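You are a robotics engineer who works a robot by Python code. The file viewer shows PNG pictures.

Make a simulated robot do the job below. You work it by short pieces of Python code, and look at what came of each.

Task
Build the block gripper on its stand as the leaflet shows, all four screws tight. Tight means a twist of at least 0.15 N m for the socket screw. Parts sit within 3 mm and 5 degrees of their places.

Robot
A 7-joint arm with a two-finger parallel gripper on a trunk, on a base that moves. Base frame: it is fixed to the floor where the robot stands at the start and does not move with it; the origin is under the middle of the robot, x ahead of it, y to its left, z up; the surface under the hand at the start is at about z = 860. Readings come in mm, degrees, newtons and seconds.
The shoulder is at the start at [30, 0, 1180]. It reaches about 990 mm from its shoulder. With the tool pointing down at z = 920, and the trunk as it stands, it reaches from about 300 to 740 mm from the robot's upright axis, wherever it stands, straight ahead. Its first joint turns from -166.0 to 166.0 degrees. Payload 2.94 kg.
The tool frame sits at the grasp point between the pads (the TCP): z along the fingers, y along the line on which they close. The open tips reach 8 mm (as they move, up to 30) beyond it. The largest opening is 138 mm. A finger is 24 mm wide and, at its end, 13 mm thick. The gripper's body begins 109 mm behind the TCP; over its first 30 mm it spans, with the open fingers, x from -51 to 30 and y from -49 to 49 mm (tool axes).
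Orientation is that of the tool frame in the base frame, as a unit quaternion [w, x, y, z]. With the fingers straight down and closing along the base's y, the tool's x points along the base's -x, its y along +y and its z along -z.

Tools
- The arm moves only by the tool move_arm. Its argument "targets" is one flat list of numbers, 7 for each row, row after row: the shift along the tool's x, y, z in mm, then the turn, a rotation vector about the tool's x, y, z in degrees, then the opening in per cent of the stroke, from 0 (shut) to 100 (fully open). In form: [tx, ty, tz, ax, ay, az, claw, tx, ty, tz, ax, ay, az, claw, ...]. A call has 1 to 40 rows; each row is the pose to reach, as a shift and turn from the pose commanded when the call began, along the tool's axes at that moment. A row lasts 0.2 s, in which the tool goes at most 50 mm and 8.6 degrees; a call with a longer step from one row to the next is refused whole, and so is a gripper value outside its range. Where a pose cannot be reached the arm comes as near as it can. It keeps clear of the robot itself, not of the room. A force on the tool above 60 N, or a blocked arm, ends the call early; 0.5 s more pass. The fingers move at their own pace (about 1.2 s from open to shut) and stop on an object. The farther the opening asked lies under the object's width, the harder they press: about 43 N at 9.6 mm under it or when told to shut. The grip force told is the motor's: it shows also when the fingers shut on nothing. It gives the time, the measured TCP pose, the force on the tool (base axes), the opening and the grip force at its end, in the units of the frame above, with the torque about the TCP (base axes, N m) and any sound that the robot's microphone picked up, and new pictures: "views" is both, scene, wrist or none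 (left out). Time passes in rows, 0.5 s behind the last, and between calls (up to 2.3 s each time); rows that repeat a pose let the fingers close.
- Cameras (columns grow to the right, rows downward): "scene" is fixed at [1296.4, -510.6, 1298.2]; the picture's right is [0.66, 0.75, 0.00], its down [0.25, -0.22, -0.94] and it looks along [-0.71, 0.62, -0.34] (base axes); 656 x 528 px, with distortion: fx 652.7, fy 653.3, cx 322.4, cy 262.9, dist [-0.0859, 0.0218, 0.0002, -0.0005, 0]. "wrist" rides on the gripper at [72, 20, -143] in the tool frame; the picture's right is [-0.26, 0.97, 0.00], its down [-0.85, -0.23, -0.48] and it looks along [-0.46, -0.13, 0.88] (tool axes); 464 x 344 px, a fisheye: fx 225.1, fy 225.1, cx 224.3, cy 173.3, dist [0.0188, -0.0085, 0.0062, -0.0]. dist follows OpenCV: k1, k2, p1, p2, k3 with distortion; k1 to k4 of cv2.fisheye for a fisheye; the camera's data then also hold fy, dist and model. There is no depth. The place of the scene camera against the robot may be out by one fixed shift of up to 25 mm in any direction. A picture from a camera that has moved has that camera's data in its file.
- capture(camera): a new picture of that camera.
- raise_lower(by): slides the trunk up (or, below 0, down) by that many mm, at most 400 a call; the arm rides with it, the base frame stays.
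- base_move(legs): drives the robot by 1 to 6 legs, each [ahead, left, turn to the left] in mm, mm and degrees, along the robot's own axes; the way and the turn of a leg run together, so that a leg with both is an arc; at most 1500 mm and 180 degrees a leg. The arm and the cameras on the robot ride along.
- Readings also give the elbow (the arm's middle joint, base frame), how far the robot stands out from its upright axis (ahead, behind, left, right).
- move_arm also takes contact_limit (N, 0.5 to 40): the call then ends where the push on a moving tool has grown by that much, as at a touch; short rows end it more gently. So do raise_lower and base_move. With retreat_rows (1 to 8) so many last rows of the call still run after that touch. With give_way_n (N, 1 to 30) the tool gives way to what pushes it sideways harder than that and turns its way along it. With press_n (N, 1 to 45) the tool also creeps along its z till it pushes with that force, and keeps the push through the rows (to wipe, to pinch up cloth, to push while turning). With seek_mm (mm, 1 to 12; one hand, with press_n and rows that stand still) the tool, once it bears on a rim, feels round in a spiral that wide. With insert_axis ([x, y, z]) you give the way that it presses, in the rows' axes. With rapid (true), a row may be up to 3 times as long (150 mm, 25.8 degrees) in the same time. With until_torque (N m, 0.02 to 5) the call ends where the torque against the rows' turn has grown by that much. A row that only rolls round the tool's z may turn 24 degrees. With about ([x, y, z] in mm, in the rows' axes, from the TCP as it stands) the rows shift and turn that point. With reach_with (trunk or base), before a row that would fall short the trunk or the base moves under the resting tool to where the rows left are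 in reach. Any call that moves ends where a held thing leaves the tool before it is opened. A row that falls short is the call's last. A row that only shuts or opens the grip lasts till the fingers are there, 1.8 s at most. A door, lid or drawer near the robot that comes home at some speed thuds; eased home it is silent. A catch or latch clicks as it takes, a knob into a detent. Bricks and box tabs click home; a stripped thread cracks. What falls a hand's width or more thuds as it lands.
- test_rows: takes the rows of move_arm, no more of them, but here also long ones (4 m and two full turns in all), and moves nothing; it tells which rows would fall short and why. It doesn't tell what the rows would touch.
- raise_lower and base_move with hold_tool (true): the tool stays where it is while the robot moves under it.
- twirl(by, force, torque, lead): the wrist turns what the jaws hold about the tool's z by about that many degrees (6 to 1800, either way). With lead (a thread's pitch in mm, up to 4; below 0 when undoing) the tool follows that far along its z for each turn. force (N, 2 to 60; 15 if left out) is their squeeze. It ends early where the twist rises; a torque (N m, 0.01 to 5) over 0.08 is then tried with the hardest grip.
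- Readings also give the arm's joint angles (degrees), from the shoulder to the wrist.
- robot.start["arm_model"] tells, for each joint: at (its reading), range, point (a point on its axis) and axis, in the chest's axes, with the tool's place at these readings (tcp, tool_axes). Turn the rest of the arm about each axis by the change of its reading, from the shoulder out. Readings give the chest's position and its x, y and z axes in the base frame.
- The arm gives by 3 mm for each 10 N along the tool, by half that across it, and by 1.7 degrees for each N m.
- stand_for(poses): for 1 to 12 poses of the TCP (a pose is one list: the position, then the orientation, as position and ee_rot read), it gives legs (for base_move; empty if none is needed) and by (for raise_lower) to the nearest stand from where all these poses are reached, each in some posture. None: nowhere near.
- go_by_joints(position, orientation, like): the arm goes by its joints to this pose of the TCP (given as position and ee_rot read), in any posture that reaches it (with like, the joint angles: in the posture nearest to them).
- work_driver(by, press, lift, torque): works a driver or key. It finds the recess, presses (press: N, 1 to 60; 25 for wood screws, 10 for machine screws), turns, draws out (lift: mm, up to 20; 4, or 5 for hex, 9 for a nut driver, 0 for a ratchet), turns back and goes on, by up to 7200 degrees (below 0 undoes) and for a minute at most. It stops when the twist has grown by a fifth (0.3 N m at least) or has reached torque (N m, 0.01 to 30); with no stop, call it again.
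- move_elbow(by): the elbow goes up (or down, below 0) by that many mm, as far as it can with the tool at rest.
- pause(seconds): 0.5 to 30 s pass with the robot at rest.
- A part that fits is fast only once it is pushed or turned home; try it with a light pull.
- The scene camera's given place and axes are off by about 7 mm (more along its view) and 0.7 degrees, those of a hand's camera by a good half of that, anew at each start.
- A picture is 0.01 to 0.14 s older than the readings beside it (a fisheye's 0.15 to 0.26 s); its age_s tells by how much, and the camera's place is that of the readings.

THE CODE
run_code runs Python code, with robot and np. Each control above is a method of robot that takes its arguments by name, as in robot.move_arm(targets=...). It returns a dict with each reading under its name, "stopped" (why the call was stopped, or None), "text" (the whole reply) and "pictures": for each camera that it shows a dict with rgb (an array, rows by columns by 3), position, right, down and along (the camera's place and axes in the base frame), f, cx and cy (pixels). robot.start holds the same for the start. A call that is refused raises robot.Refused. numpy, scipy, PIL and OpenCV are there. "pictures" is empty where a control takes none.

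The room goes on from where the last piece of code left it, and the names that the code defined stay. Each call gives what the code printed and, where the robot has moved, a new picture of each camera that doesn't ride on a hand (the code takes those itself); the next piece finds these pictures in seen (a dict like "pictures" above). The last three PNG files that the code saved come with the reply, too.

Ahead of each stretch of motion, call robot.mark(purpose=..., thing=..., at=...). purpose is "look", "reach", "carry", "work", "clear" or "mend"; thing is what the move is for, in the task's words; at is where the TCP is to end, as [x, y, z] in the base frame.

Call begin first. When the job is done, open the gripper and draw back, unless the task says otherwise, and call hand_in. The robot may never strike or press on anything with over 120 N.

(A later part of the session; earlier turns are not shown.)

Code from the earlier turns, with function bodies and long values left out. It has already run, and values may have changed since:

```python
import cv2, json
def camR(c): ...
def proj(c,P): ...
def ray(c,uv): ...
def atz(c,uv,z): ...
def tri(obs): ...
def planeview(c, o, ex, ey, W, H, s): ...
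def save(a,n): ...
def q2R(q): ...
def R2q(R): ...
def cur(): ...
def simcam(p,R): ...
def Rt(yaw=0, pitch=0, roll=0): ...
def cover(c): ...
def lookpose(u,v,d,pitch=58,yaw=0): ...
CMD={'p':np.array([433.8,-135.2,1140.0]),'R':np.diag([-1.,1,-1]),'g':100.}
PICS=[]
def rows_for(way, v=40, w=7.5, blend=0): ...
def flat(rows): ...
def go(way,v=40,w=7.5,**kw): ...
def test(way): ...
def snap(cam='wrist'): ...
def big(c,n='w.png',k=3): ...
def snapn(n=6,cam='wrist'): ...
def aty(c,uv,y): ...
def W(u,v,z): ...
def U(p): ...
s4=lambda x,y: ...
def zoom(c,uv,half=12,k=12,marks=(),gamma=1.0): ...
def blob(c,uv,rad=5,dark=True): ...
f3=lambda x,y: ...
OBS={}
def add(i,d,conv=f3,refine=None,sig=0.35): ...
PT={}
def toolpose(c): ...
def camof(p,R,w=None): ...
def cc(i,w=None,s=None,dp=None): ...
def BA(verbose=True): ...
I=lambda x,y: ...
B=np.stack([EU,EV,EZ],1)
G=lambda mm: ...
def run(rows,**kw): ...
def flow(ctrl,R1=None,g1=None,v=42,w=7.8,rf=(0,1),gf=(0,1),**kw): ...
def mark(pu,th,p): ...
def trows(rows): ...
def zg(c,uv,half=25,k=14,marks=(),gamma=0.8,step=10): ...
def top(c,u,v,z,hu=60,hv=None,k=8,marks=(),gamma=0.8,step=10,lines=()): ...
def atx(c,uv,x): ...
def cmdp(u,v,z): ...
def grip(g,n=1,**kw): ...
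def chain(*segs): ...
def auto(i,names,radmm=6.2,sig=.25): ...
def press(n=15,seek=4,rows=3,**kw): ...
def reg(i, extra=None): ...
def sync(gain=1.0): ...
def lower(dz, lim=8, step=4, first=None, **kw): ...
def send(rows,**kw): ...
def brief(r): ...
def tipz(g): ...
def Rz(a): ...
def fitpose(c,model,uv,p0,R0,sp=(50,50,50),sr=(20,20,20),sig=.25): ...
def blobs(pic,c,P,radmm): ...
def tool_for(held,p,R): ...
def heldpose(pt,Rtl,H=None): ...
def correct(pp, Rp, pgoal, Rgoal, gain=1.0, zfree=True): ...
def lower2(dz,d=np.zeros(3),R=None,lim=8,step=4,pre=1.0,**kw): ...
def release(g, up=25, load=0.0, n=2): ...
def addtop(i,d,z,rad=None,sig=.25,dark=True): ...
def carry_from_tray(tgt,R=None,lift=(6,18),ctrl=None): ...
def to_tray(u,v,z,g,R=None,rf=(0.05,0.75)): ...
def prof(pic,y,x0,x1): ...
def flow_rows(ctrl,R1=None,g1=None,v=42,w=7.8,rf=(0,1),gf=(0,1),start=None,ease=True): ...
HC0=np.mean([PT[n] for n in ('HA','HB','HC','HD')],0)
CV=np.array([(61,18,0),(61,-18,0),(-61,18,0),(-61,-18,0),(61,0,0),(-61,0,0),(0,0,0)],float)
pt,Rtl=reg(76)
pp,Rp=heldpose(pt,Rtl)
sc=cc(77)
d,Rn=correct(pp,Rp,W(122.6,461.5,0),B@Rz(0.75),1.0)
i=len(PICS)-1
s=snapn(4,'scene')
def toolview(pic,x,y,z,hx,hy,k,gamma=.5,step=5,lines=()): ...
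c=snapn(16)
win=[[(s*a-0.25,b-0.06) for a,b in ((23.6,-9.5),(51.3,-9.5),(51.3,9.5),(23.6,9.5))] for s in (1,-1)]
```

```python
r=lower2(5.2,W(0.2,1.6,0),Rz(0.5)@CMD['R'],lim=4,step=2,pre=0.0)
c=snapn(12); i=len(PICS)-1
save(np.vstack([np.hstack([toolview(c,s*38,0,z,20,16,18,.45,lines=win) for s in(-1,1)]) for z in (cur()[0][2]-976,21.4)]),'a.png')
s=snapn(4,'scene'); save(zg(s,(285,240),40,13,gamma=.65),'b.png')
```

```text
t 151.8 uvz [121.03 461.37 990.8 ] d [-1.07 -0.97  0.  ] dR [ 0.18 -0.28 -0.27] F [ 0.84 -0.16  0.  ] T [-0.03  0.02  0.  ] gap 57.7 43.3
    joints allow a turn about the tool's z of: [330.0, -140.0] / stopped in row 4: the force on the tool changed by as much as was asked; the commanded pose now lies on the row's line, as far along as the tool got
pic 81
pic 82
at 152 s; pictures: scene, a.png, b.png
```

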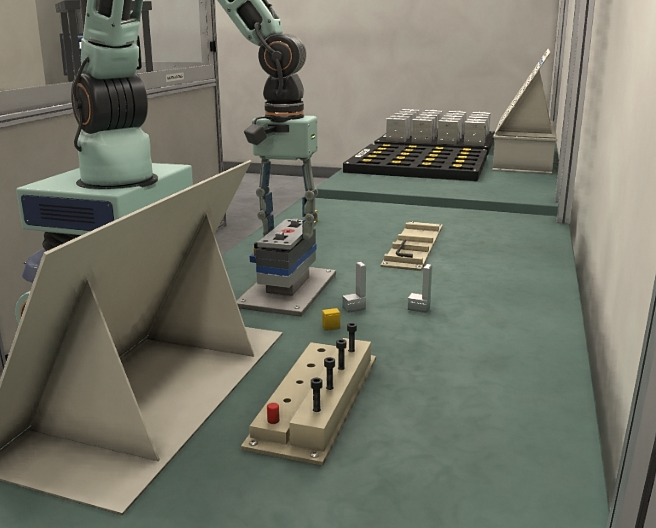

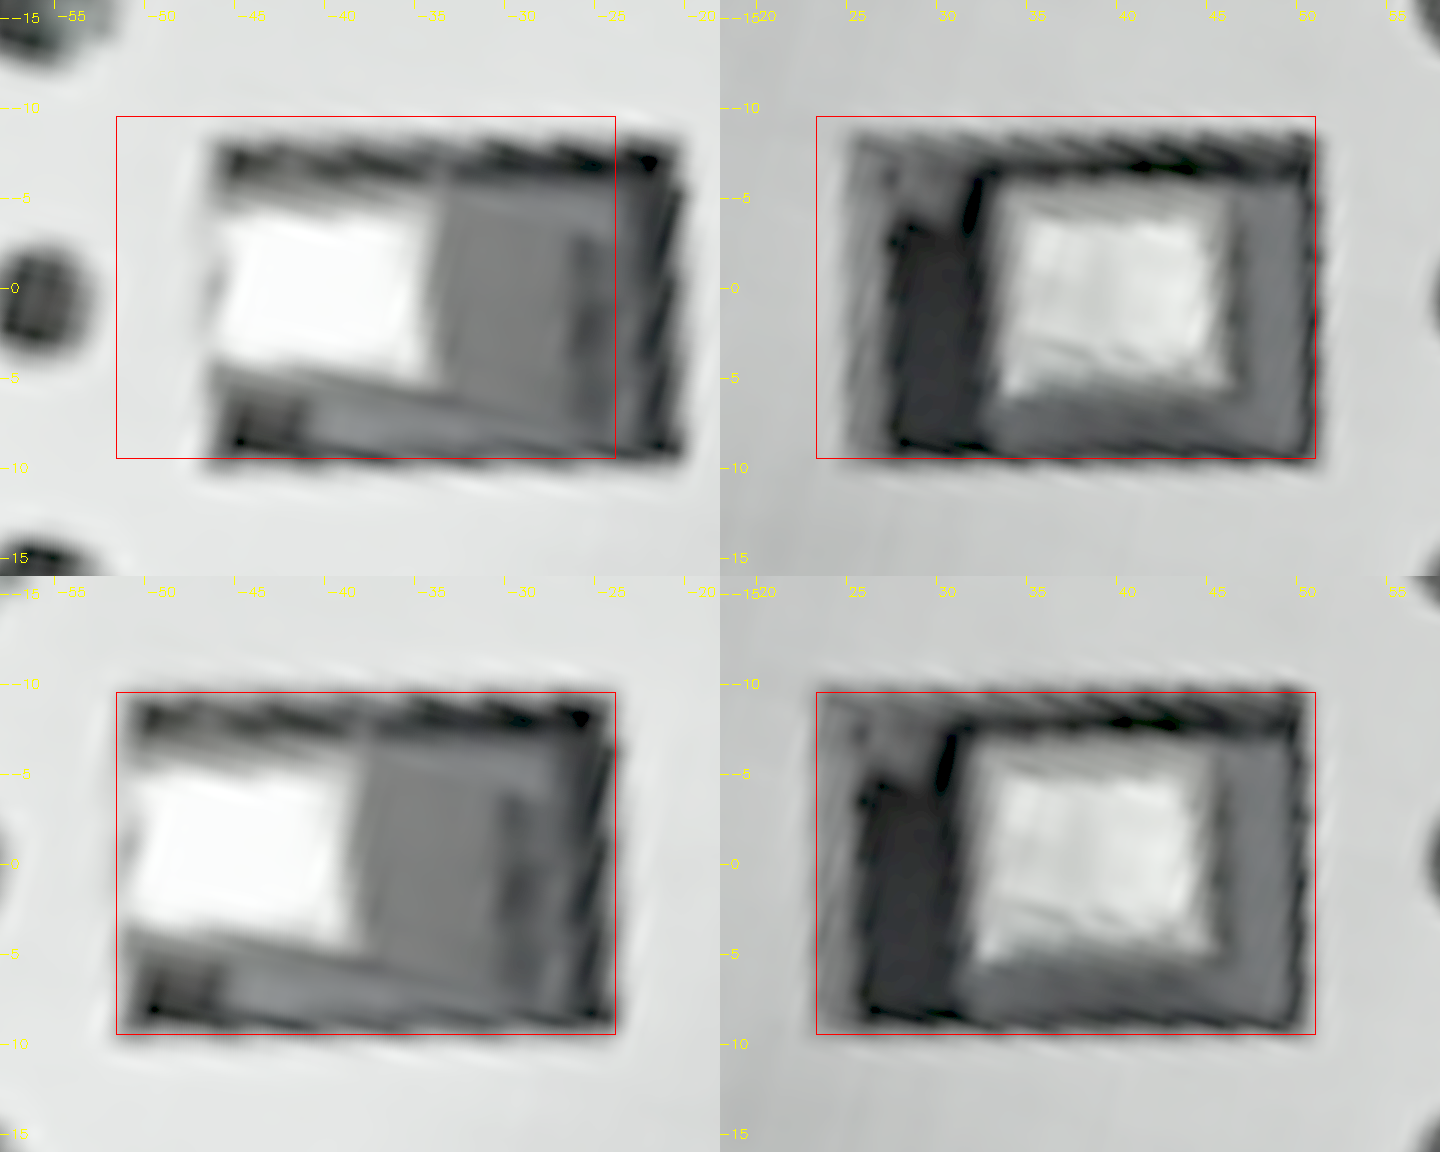

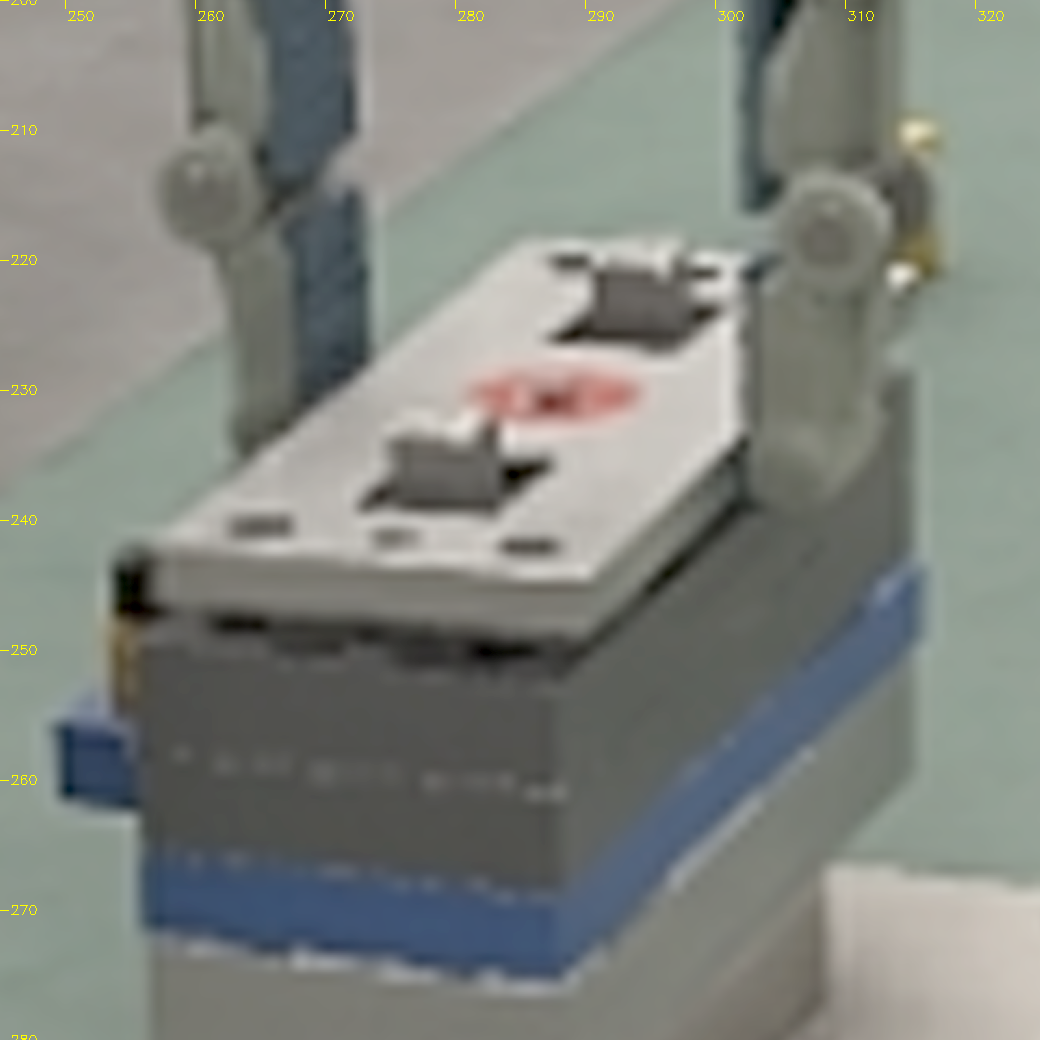

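```python
big(PICS[81])
c=cc(81)
for n,dk in (('BR',0),('FR',0),('tBL',0)): print(n,proj(c,PT[n])*3+1)
pt,Rtl=c['tool']; pp,Rp=heldpose(pt,Rtl); print(U(pp-HC0))
sc=cc(82); print(proj(sc,pp+CV@Rp.T).round(1).tolist())
save(np.vstack([np.hstack([zg(PICS[81],proj(c,PT[n]),12,18,[proj(c,PT[n])]) for n in ('BR','FR','tBL')]),np.hstack([toolview(PICS[81],x,0,31,12,12,18,.6) for x in (61,0,-66)])]),'a.png')
```

```text
BR [493.71 175.15]
FR [744.26 108.39]
tBL [135.66  58.64]
part at [121.06 461.95 968.74] rot [0.19 0.08 1.15]
[-1.59  1.18 14.85]
[[285.4, 241.1], [264.7, 239.4], [307.8, 220.9], [288.9, 219.5], [275.0, 240.3], [298.3, 220.2], [287.2, 229.7]]
at 152 s; pictures: w.png, a.png
```

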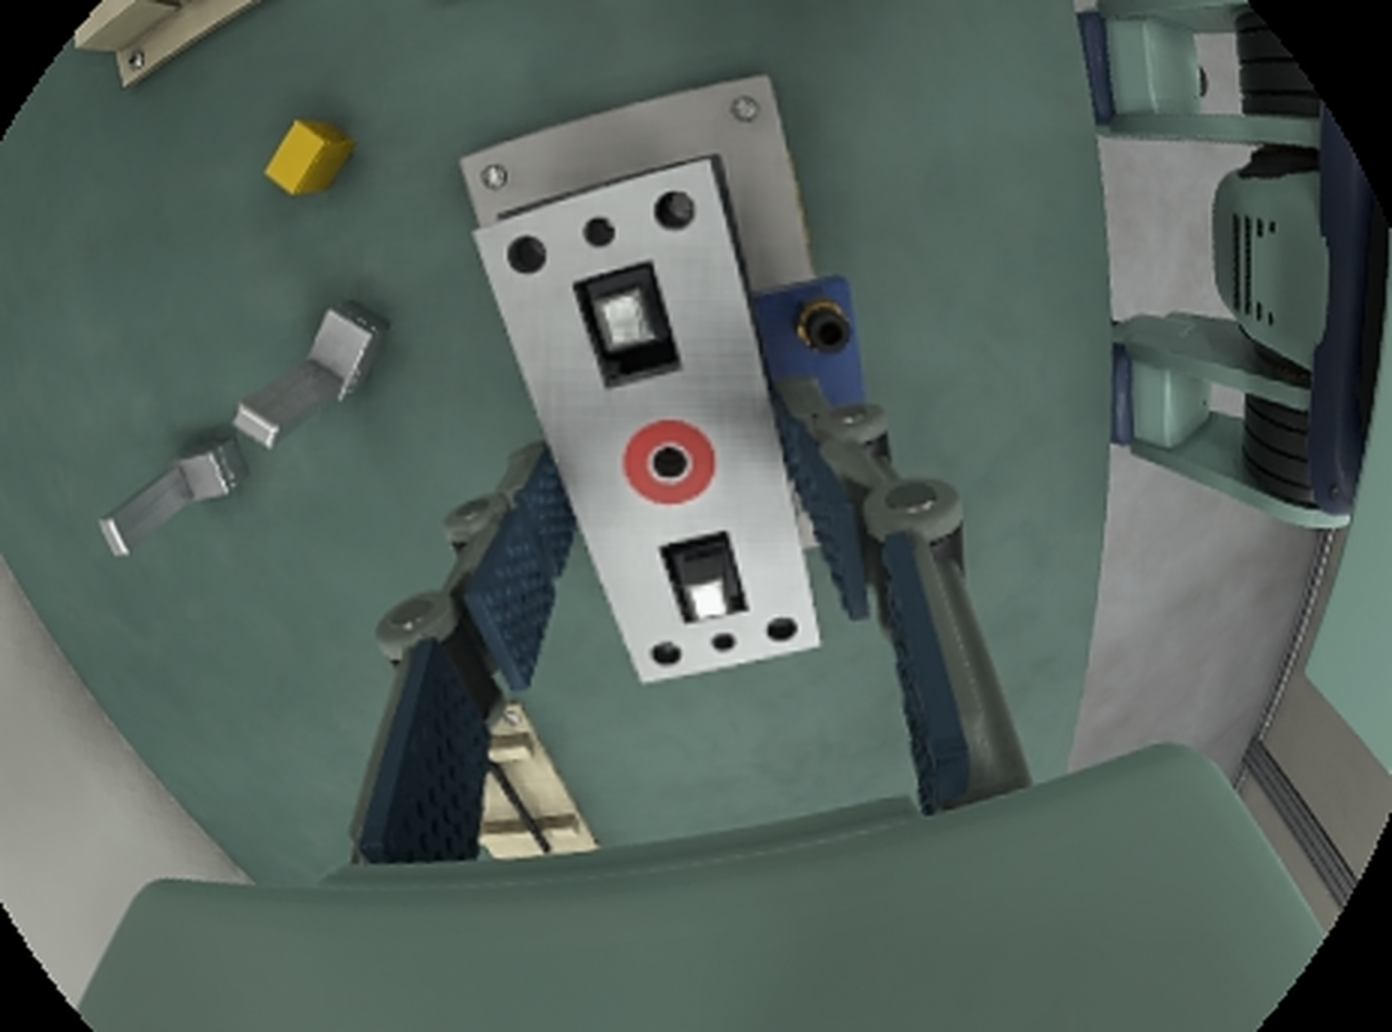

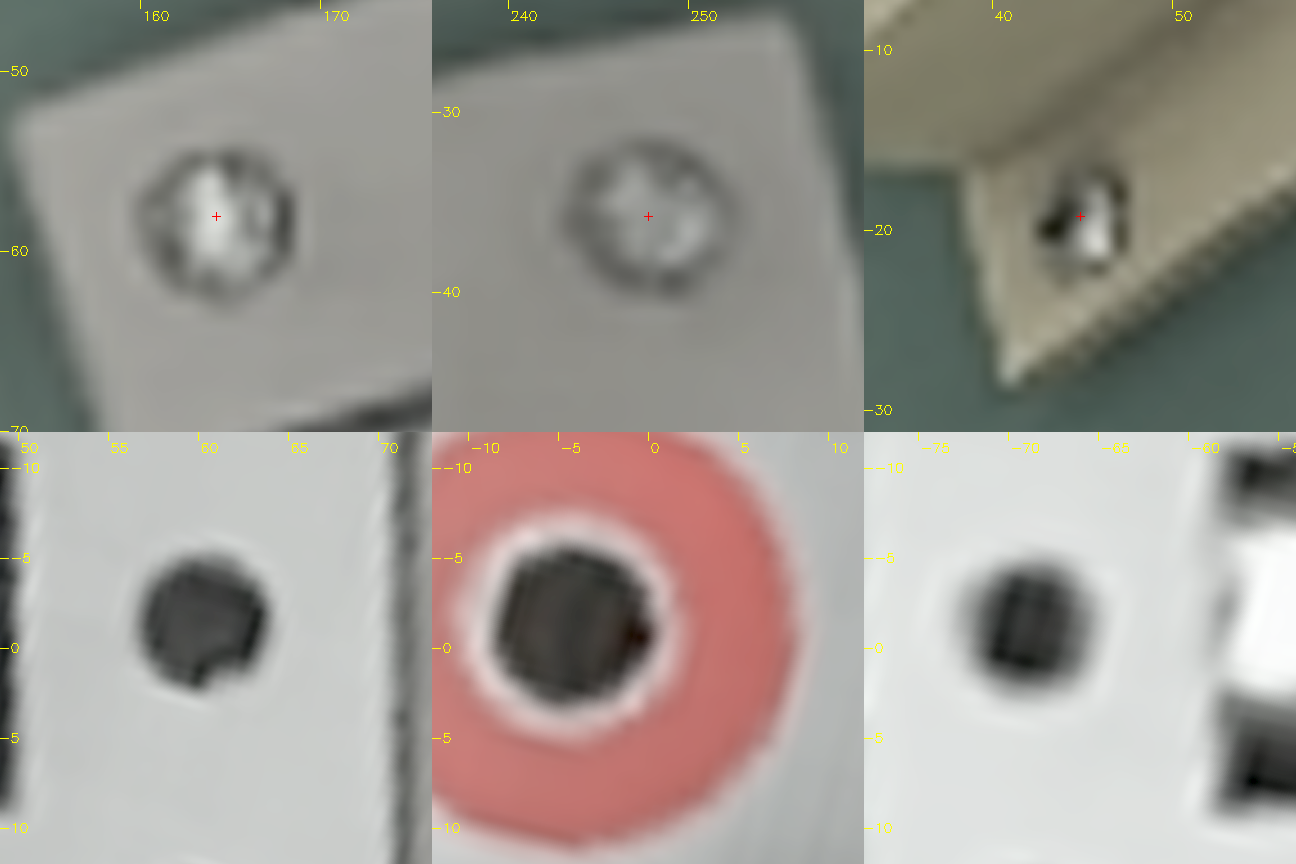

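```python
p=CMD['p']+W(1.5,-1.45,0); Rn=Rz(-1.38)@CMD['R']
r=send([((p+CMD['p'])/2,Rz(-0.7)@CMD['R'],CMD['g']),(p,Rn,CMD['g'])])
r=press(6,0,rows=6)
c=snapn(); i=len(PICS)-1; big(c)
s=snapn(4,'scene'); save(zg(s,(285,245),40,13,gamma=.65),'b.png')
```

```text
t 152.7 uvz [122.36 460.1  990.  ] d [-1.24 -0.8  -0.8 ] dR [ 0.07 -0.34 -0.17] F [ 0.01  1.17 -1.9 ] T [ 0.05 -0.04  0.04] gap 57.7 42.7
    joints allow a turn about the tool's z of: [330.0, -140.0]
t 154.0 uvz [122.16 460.34 984.4 ] d [-1.4  -0.59  0.01] dR [-0.09 -0.29 -0.17] F [ 0.39 -1.29  4.2 ] T [-0.09 -0.02 -0.04] gap 57.7 42.7
    mean force: [-0.39, -0.25, 1.06] / joints allow a turn about the tool's z of: [330.0, -140.0]
pic 83
pic 84
at 154 s; pictures: scene, w.png, b.png
```

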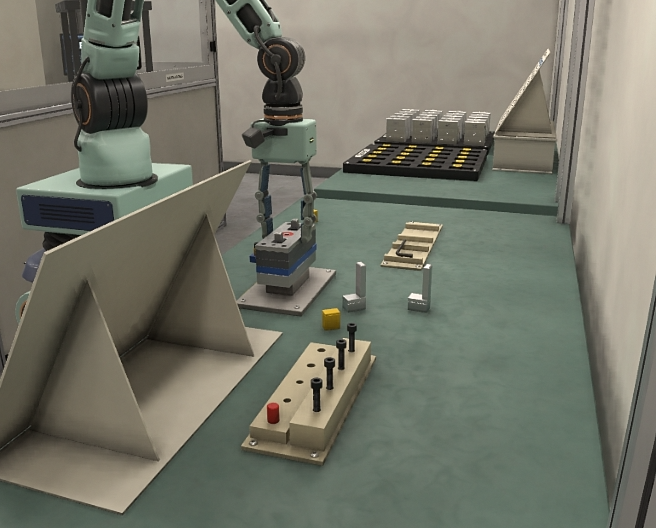

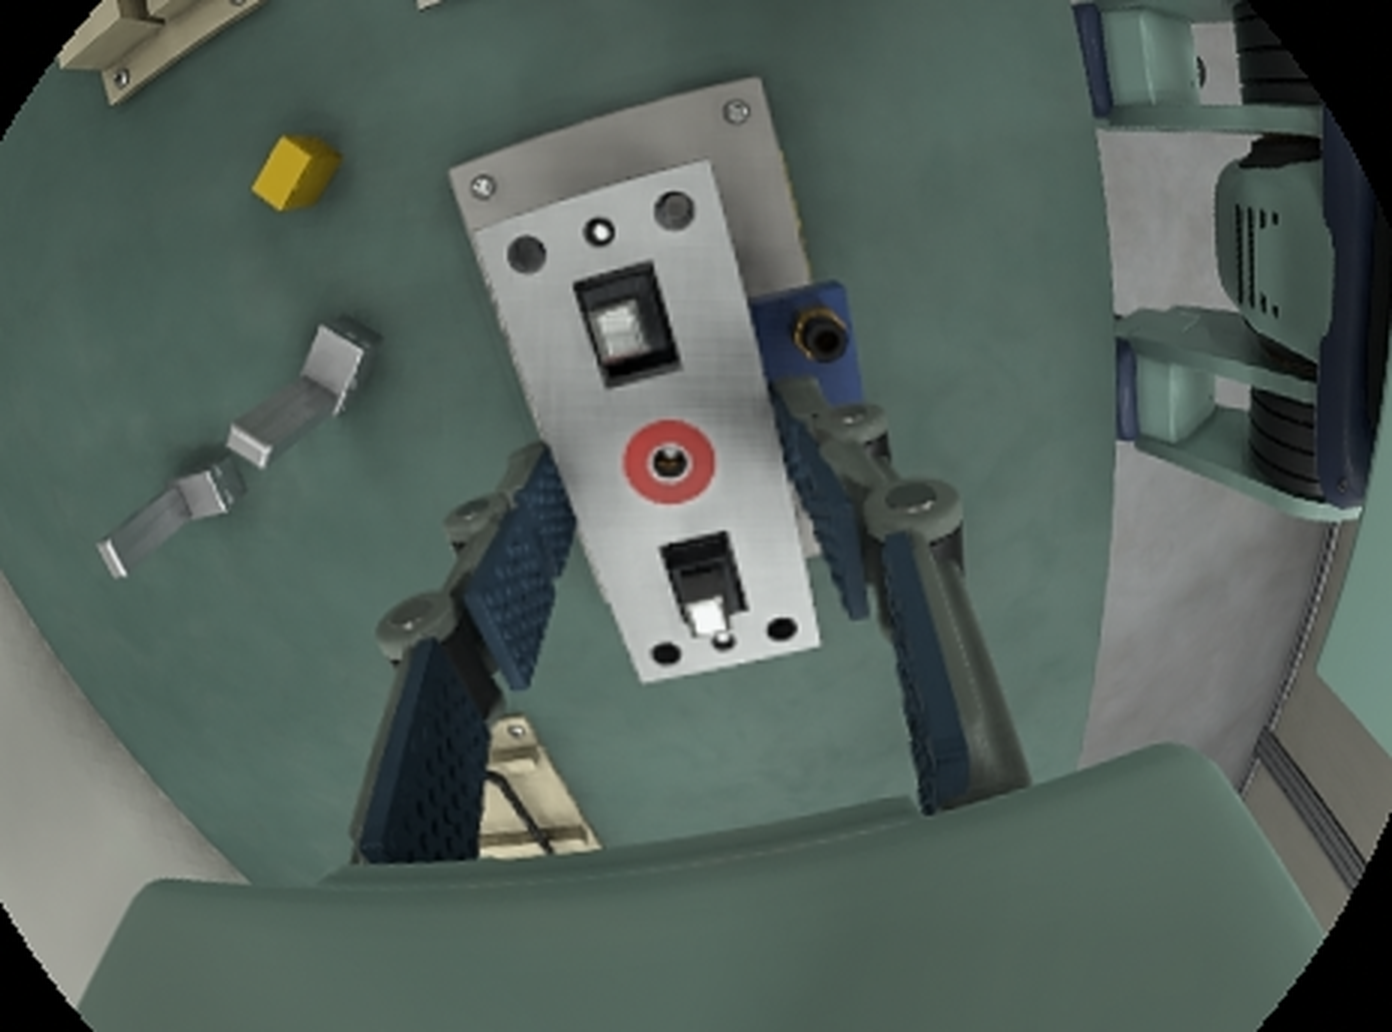

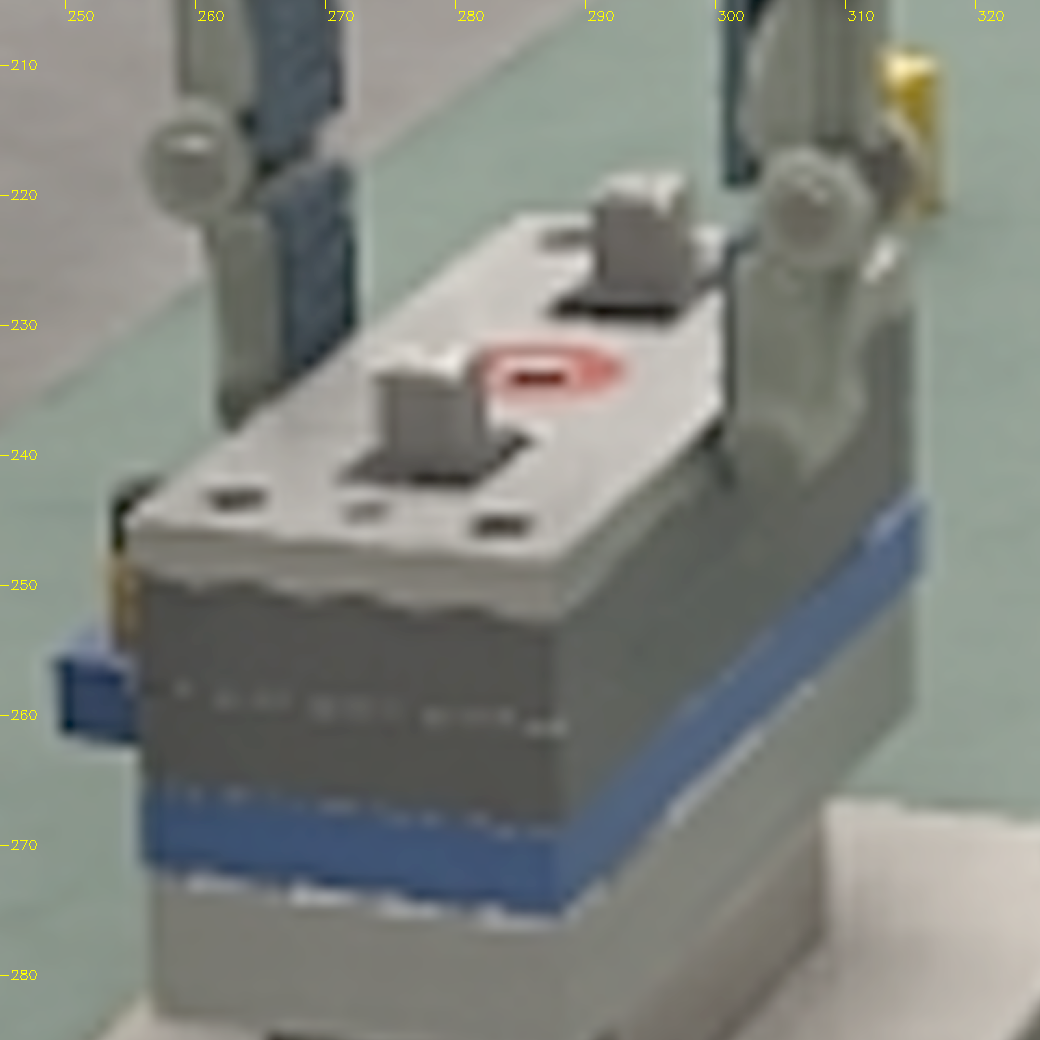

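```python
mark('clear','cover',CMD['p']+[0,0,28])
rows=release(G(68),30,4.2,n=3); rows+=[(rows[-1][0]+[0,0,2],CMD['R'],G(68))]
r=run(rows)
c=snapn(); i=len(PICS)-1; s=snapn(4,'scene'); sync(0.6); big(c,'b.png')
mark('reach','red cap',W(543.4,598.6,912))
tg=W(543.4,598.6,943)
rows=flow_rows([CMD['p']+W(-5,60,20),W(150,680,1040),W(543,610,1020),tg],Rt(0),G(24),rf=(0.05,0.6),gf=(0.1,0.6))
print([tuple(int(x) for x in U(r[0]))+(int(np.degrees(np.arctan2(U(r[1][:,0])[0],-U(r[1][:,0])[1]))),) for r in rows])
```

```text
t 155.8 uvz [ 123.74  461.02 1017.3 ] d [0.18 0.09 0.91] dR [-0.09 -0.29 -0.17] F [ 0.27 -0.52  0.4 ] T [-0.   -0.02  0.01] gap 68.4 0.1
    joints allow a turn about the tool's z of: [270.0, -140.0]
pic 85
pic 86
[(124, 482, 1022, 89), (129, 507, 1026, 83), (140, 529, 1029, 75), (155, 548, 1030, 67), (174, 564, 1031, 60), (194, 577, 1030, 52), (216, 588, 1029, 44), (239, 597, 1028, 37), (262, 603, 1026, 29), (286, 609, 1024, 22), (310, 612, 1021, 14), (334, 615, 1018, 6), (360, 617, 1015, 0), (401, 617, 1008, 0), (441, 616, 1000, 0), (480, 612, 989, 0), (517, 606, 973, 0), (537, 601, 958, 0), (542, 599, 947, 0), (543, 598, 943, 0), (543, 598, 943, 0)]
at 156 s; pictures: scene, b.png
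```

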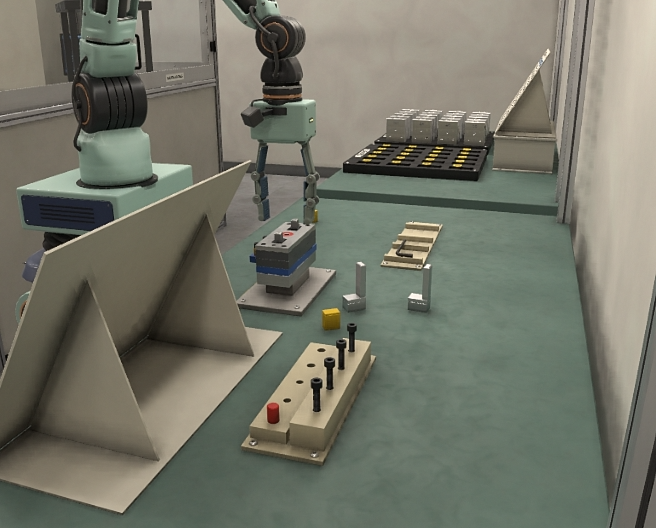

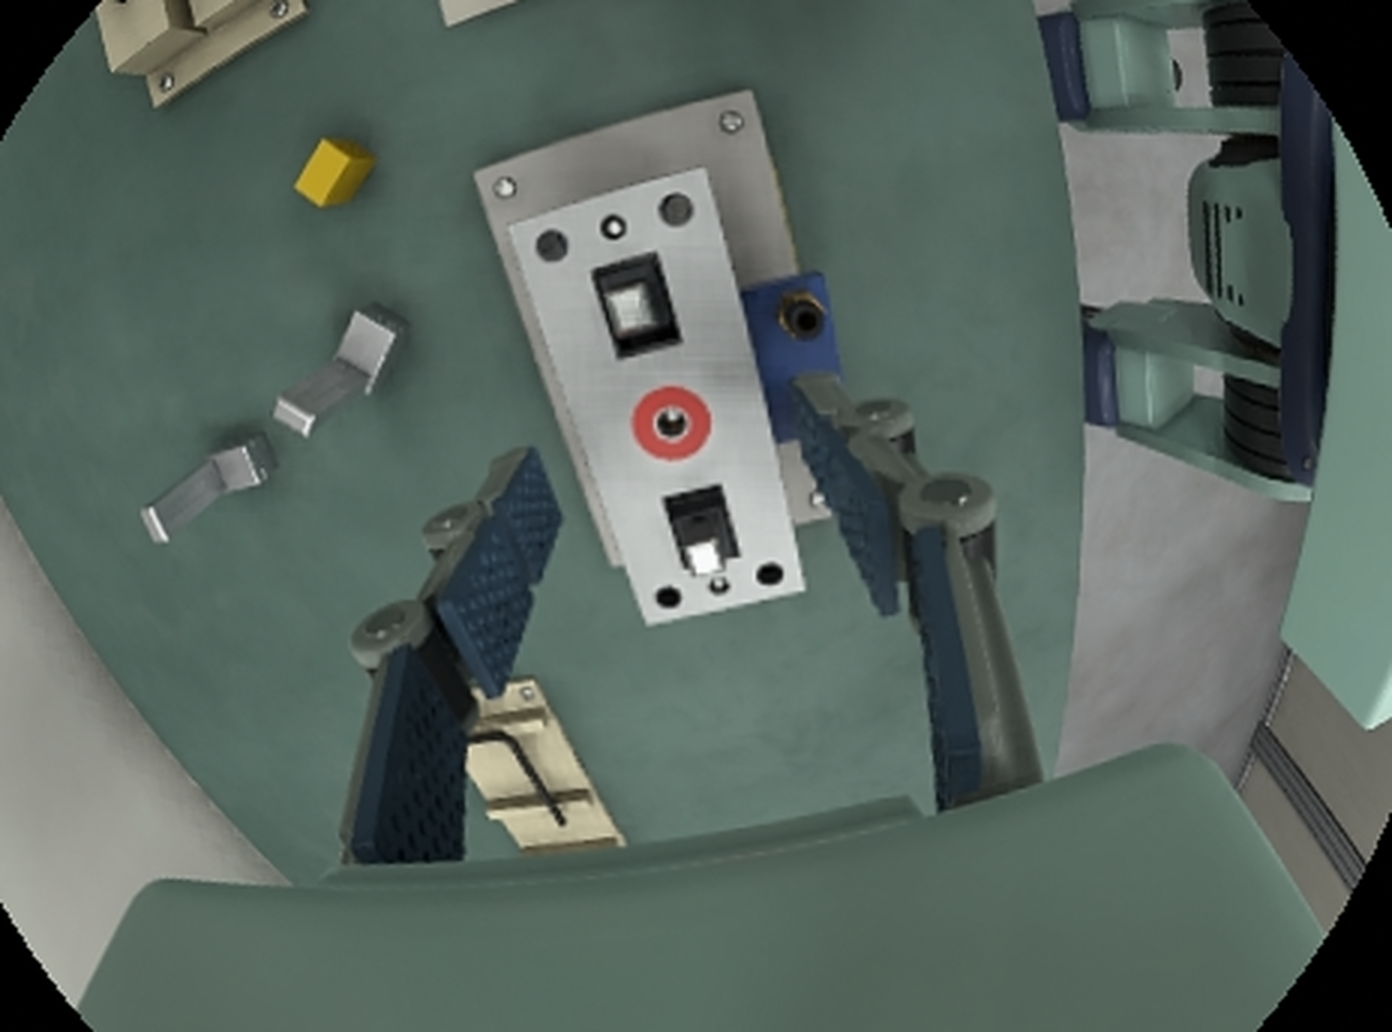

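```python
add(85,dict(CB=(552,245),CA=(676,209),CD=(668,597),CC=(769,573)),refine=6.5,sig=.25)
add(85,dict(C0=(672,423),BR=(505,188),FR=(731,122),tBL=(166,82),tFL=(280,8),kFR=(527,693),e2=(448,27)),sig=.4)
add(83,dict(CB=(527,254),CA=(674,210),CD=(666,653),CC=(781,629)),refine=7.5,sig=.25)
add(83,dict(C0=(670,462),BR=(483,187),FR=(736,111),tBL=(121,77),kFR=(516,731)),sig=.4)
add(84,dict(CA=(263.2,243.3),CB=(283.5,245.4),C0=(286.3,233.8)),conv=I,sig=.3)
r=run(rows)
c=snapn(); i=len(PICS)-1
save(top(i,520,615,899,60,45,10,marks=[U(PT[n]) for n in ('capt',)]),'a.png'); big(c)
```

```text
t 160.3 uvz [541.25 599.49 940.1 ] d [-2.15  0.89 -2.9 ] dR [ 0.08 -0.14 -0.  ] F [-0.07  0.27  0.1 ] T [ 0.01 -0.04  0.  ] gap 24.3 0.1
    joints allow a turn about the tool's z of: [240.0, -150.0]
pic 87
at 160 s; pictures: scene, a.png, w.png
```

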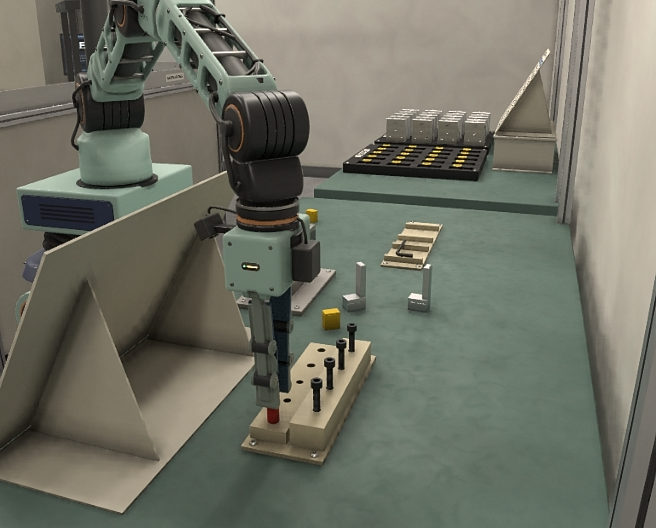

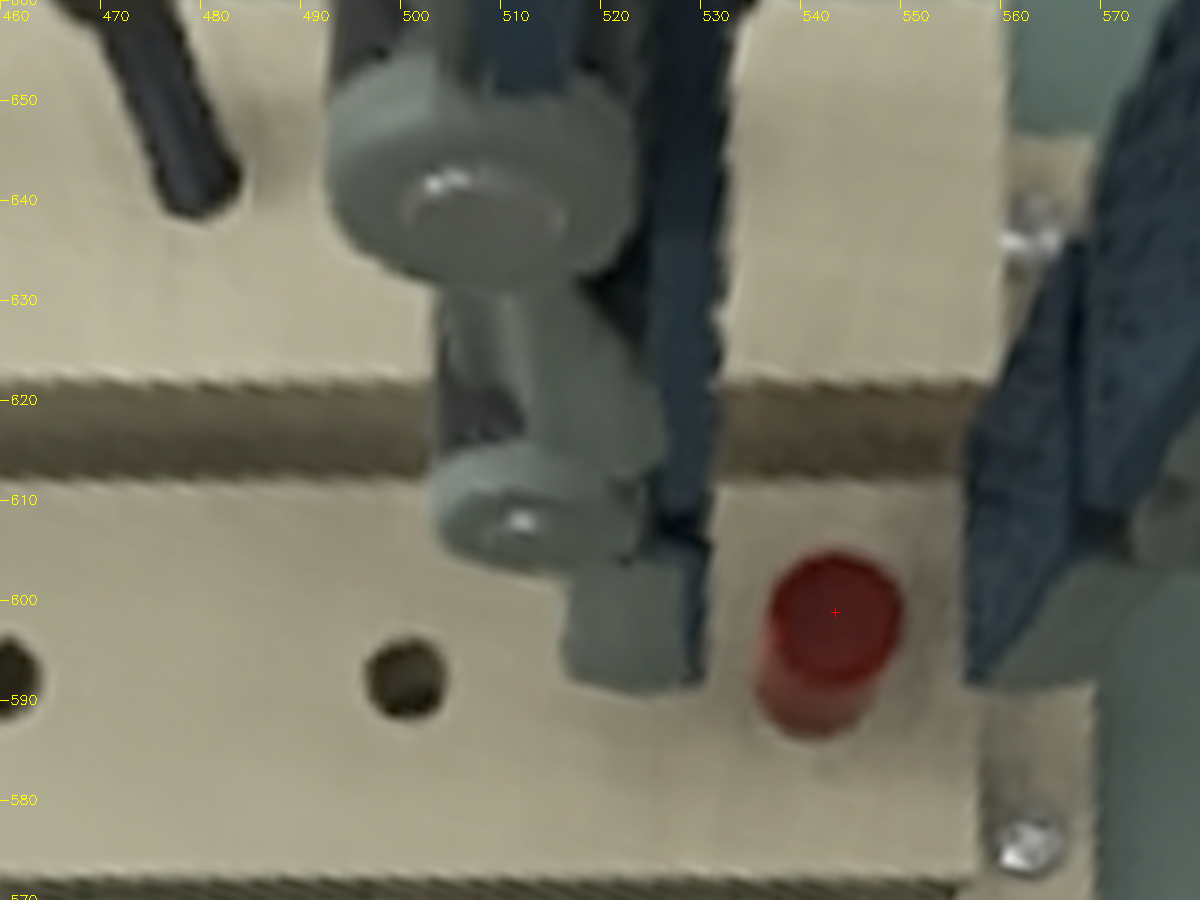

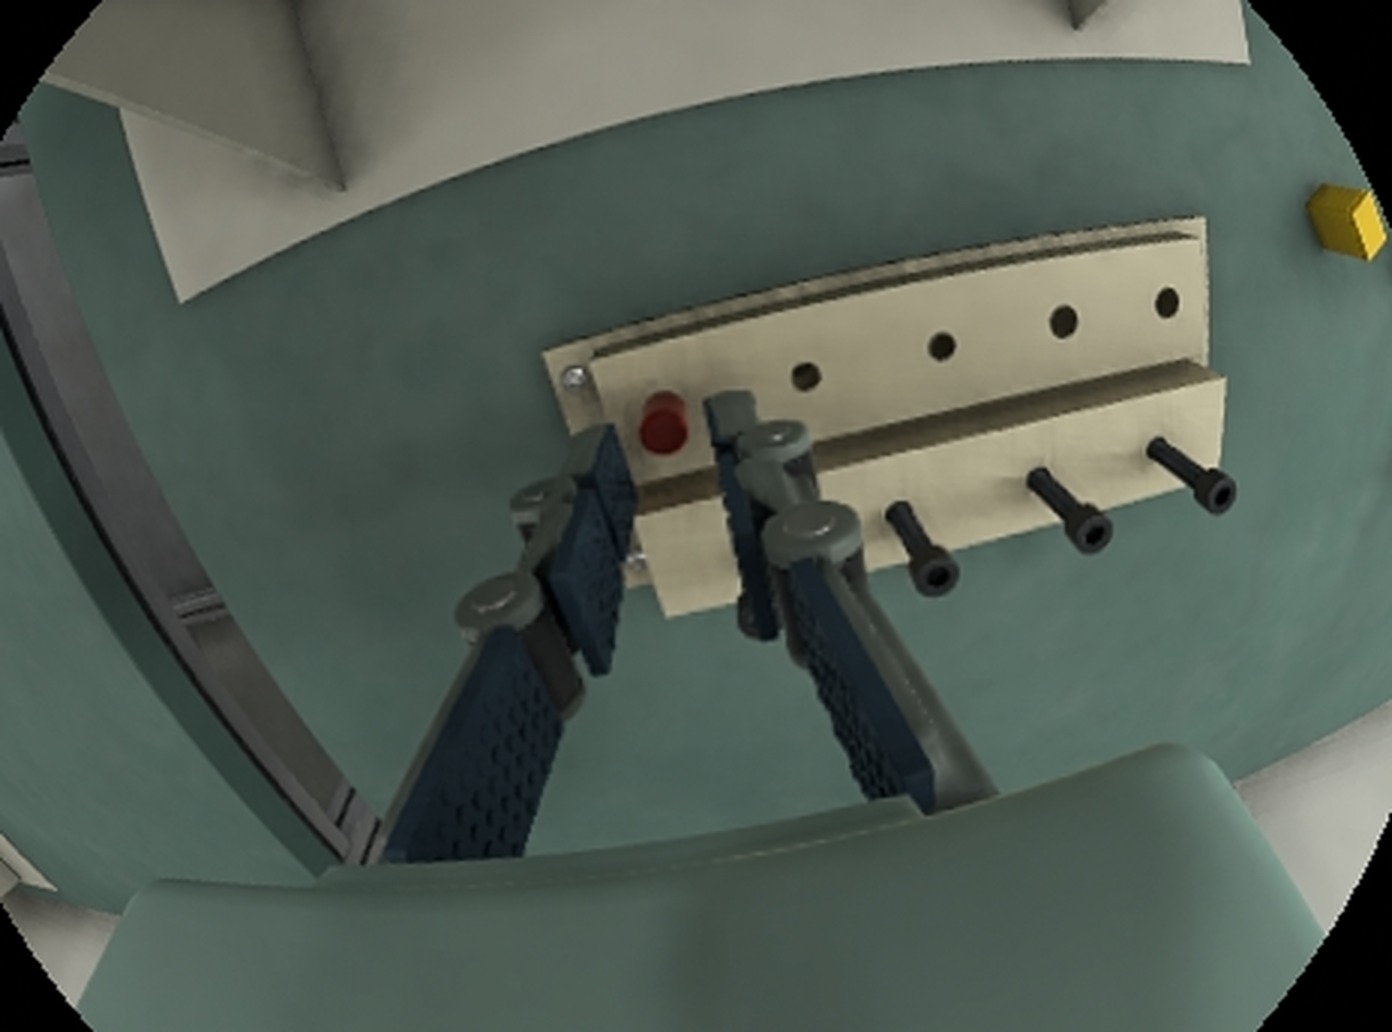

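```python
auto(87,['d1b','d2b'],6.5)
addtop(87,dict(capt=(543.6,598.0)),899,sig=.25)
add(87,dict(s1t=(1220,495),s2t=(1094,535),s3t=(938,575),s1b=(1157,450),s2b=(1038,480),s3b=(898,515),e2=(1250,64)),sig=.35)
for k in [k for k in OBS if k[0]==74 or k==(8,'s2t')]: del OBS[k]
BA(False)
for n in ['s1t','s2t','s3t','s4t','s1b','s2b','s3b','s4b','capt','CA','CB','CC','CD','C0','A','B','C','D']: print(n,U(PT[n]))
reg(87); sync(0.8)
tg=PT['capt'].copy(); tg[2]=912
r=run(flow_rows([tg],Rt(0),G(23),v=16,ease=False)+[(tg,Rt(0),0)])
c=snapn(); i=len(PICS)-1; save(zg(c,(220,150),25,20),'a.png'); auto(i,['d1b','d2b'],6.5); pg,Rg=reg(i); print(Rg.T@(PT['capt']-pg))
```

```text
d1b [ 0.4 -0.3] d2b [ 0.3 -0.3] 
w [-5.69 -0.21  4.14  0.06  0.09  0.19] sd [0.25 0.21 0.38 0.04 0.05 0.04]
s [ 10.21 -19.3   -0.48  -0.29  -0.02  -0.25]
s1t [378.16 645.72 930.66]
s2t [428.27 645.9  931.42]
s3t [477.58 645.36 930.85]
s4t [528.72 645.9  930.56]
s1b [378.1  645.97 893.34]
s2b [428.14 646.24 893.23]
s3b [478.63 646.35 893.  ]
s4b [529.3  646.34 892.76]
capt [543.48 598.57 898.83]
CA [183.64 442.68 961.86]
CB [183.76 478.88 961.77]
CC [ 60.19 442.93 960.47]
CD [ 59.47 479.63 959.38]
C0 [122.37 460.7  961.51]
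A [183.54 442.93 913.03]
B [183.58 478.91 913.22]
C [ 61.45 443.14 913.31]
D [ 61.36 479.28 912.91]
reg 87 dp [ 0.41  0.29 -0.45 -0.07 -0.02  0.04] rms 0.18 tool [541.66 599.49 940.03] minus cmd [-1.74  0.89 -2.97] rot [ 0.01 -0.15 -0.  ] rot abs [ 0.01 -0.15 -0.  ]
t 161.9 uvz [542.17 598.69 912.1 ] d [-1.31  0.13  0.1 ] dR [ 0.25  0.05 -0.  ] F [ 0.41 -0.48  0.3 ] T [-0.02 -0.03 -0.03] gap 13.8 42.9
    joints allow a turn about the tool's z of: [240.0, -150.0]
pic 88
d1b [ 0.9 -0. ] d2b [ 1.  -0.1] 
reg 88 dp [ 0.43 -0.5  -0.44 -0.04 -0.02 -0.  ] rms 0.06 tool [542.83 598.3  911.57] minus cmd [-0.65 -0.27 -0.43] rot [ 0.28  0.05 -0.08] rot abs [ 0.28  0.05 -0.08]
[-0.21 -0.66 12.74]
at 162 s; pictures: scene, a.png
```

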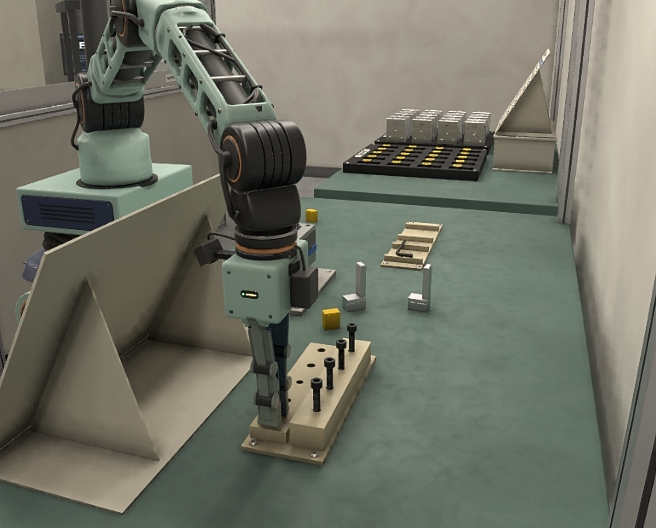

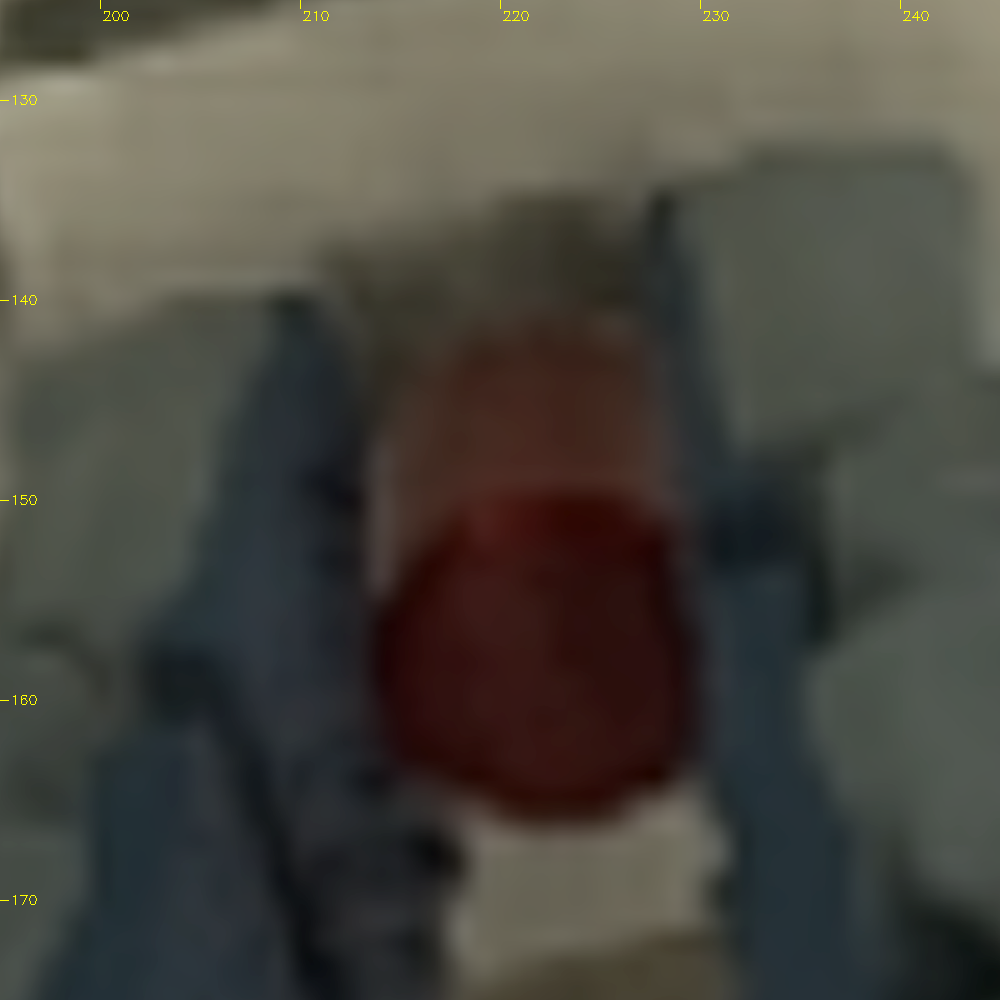

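```python
ct=camof(np.zeros(3),np.eye(3)); q=atz(ct,(222.4,157.8),12.8); print(q)
sync(0.5)
tgt=W(122.45,460.7+q[0],1008)
p=CMD['p']; rows=[(p+[0,0,z],CMD['R'],0) for z in (6,18)]
rows+=flow_rows([p+[0,0,110],W(170,670,1050),W(122,470,1075),tgt],Rt(0),start=rows[-1])
print([tuple(int(x) for x in U(r[0])) for r in rows])
mark('carry','red cap',tgt-[0,0,13])
r=run(rows)
c=snapn(); i=len(PICS)-1; s=snapn(4,'scene'); big(c)
save(np.hstack([zg(c,(220,150),25,13,gamma=.6),zg(s,(286,228),25,13,gamma=.7)]),'a.png')
```

```text
[ 0.34 -0.02 12.8 ]
[(543, 598, 917), (543, 598, 929), (535, 599, 950), (502, 603, 976), (464, 606, 993), (425, 606, 1006), (384, 605, 1017), (344, 600, 1026), (304, 593, 1033), (264, 582, 1040), (225, 566, 1044), (189, 546, 1047), (157, 519, 1046), (132, 487, 1037), (123, 467, 1023), (122, 462, 1012), (122, 461, 1008), (122, 461, 1008)]
t 165.8 uvz [ 122.86  459.56 1010.4 ] d [ 0.41 -1.48  2.4 ] dR [-0.05  0.25 -0.  ] F [-0.42 -1.27 -0.7 ] T [-0.02  0.01 -0.03] gap 13.8 42.7
    joints allow a turn about the tool's z of: [180.0, -230.0]
pic 89
pic 90
at 166 s; pictures: scene, w.png, a.png
```

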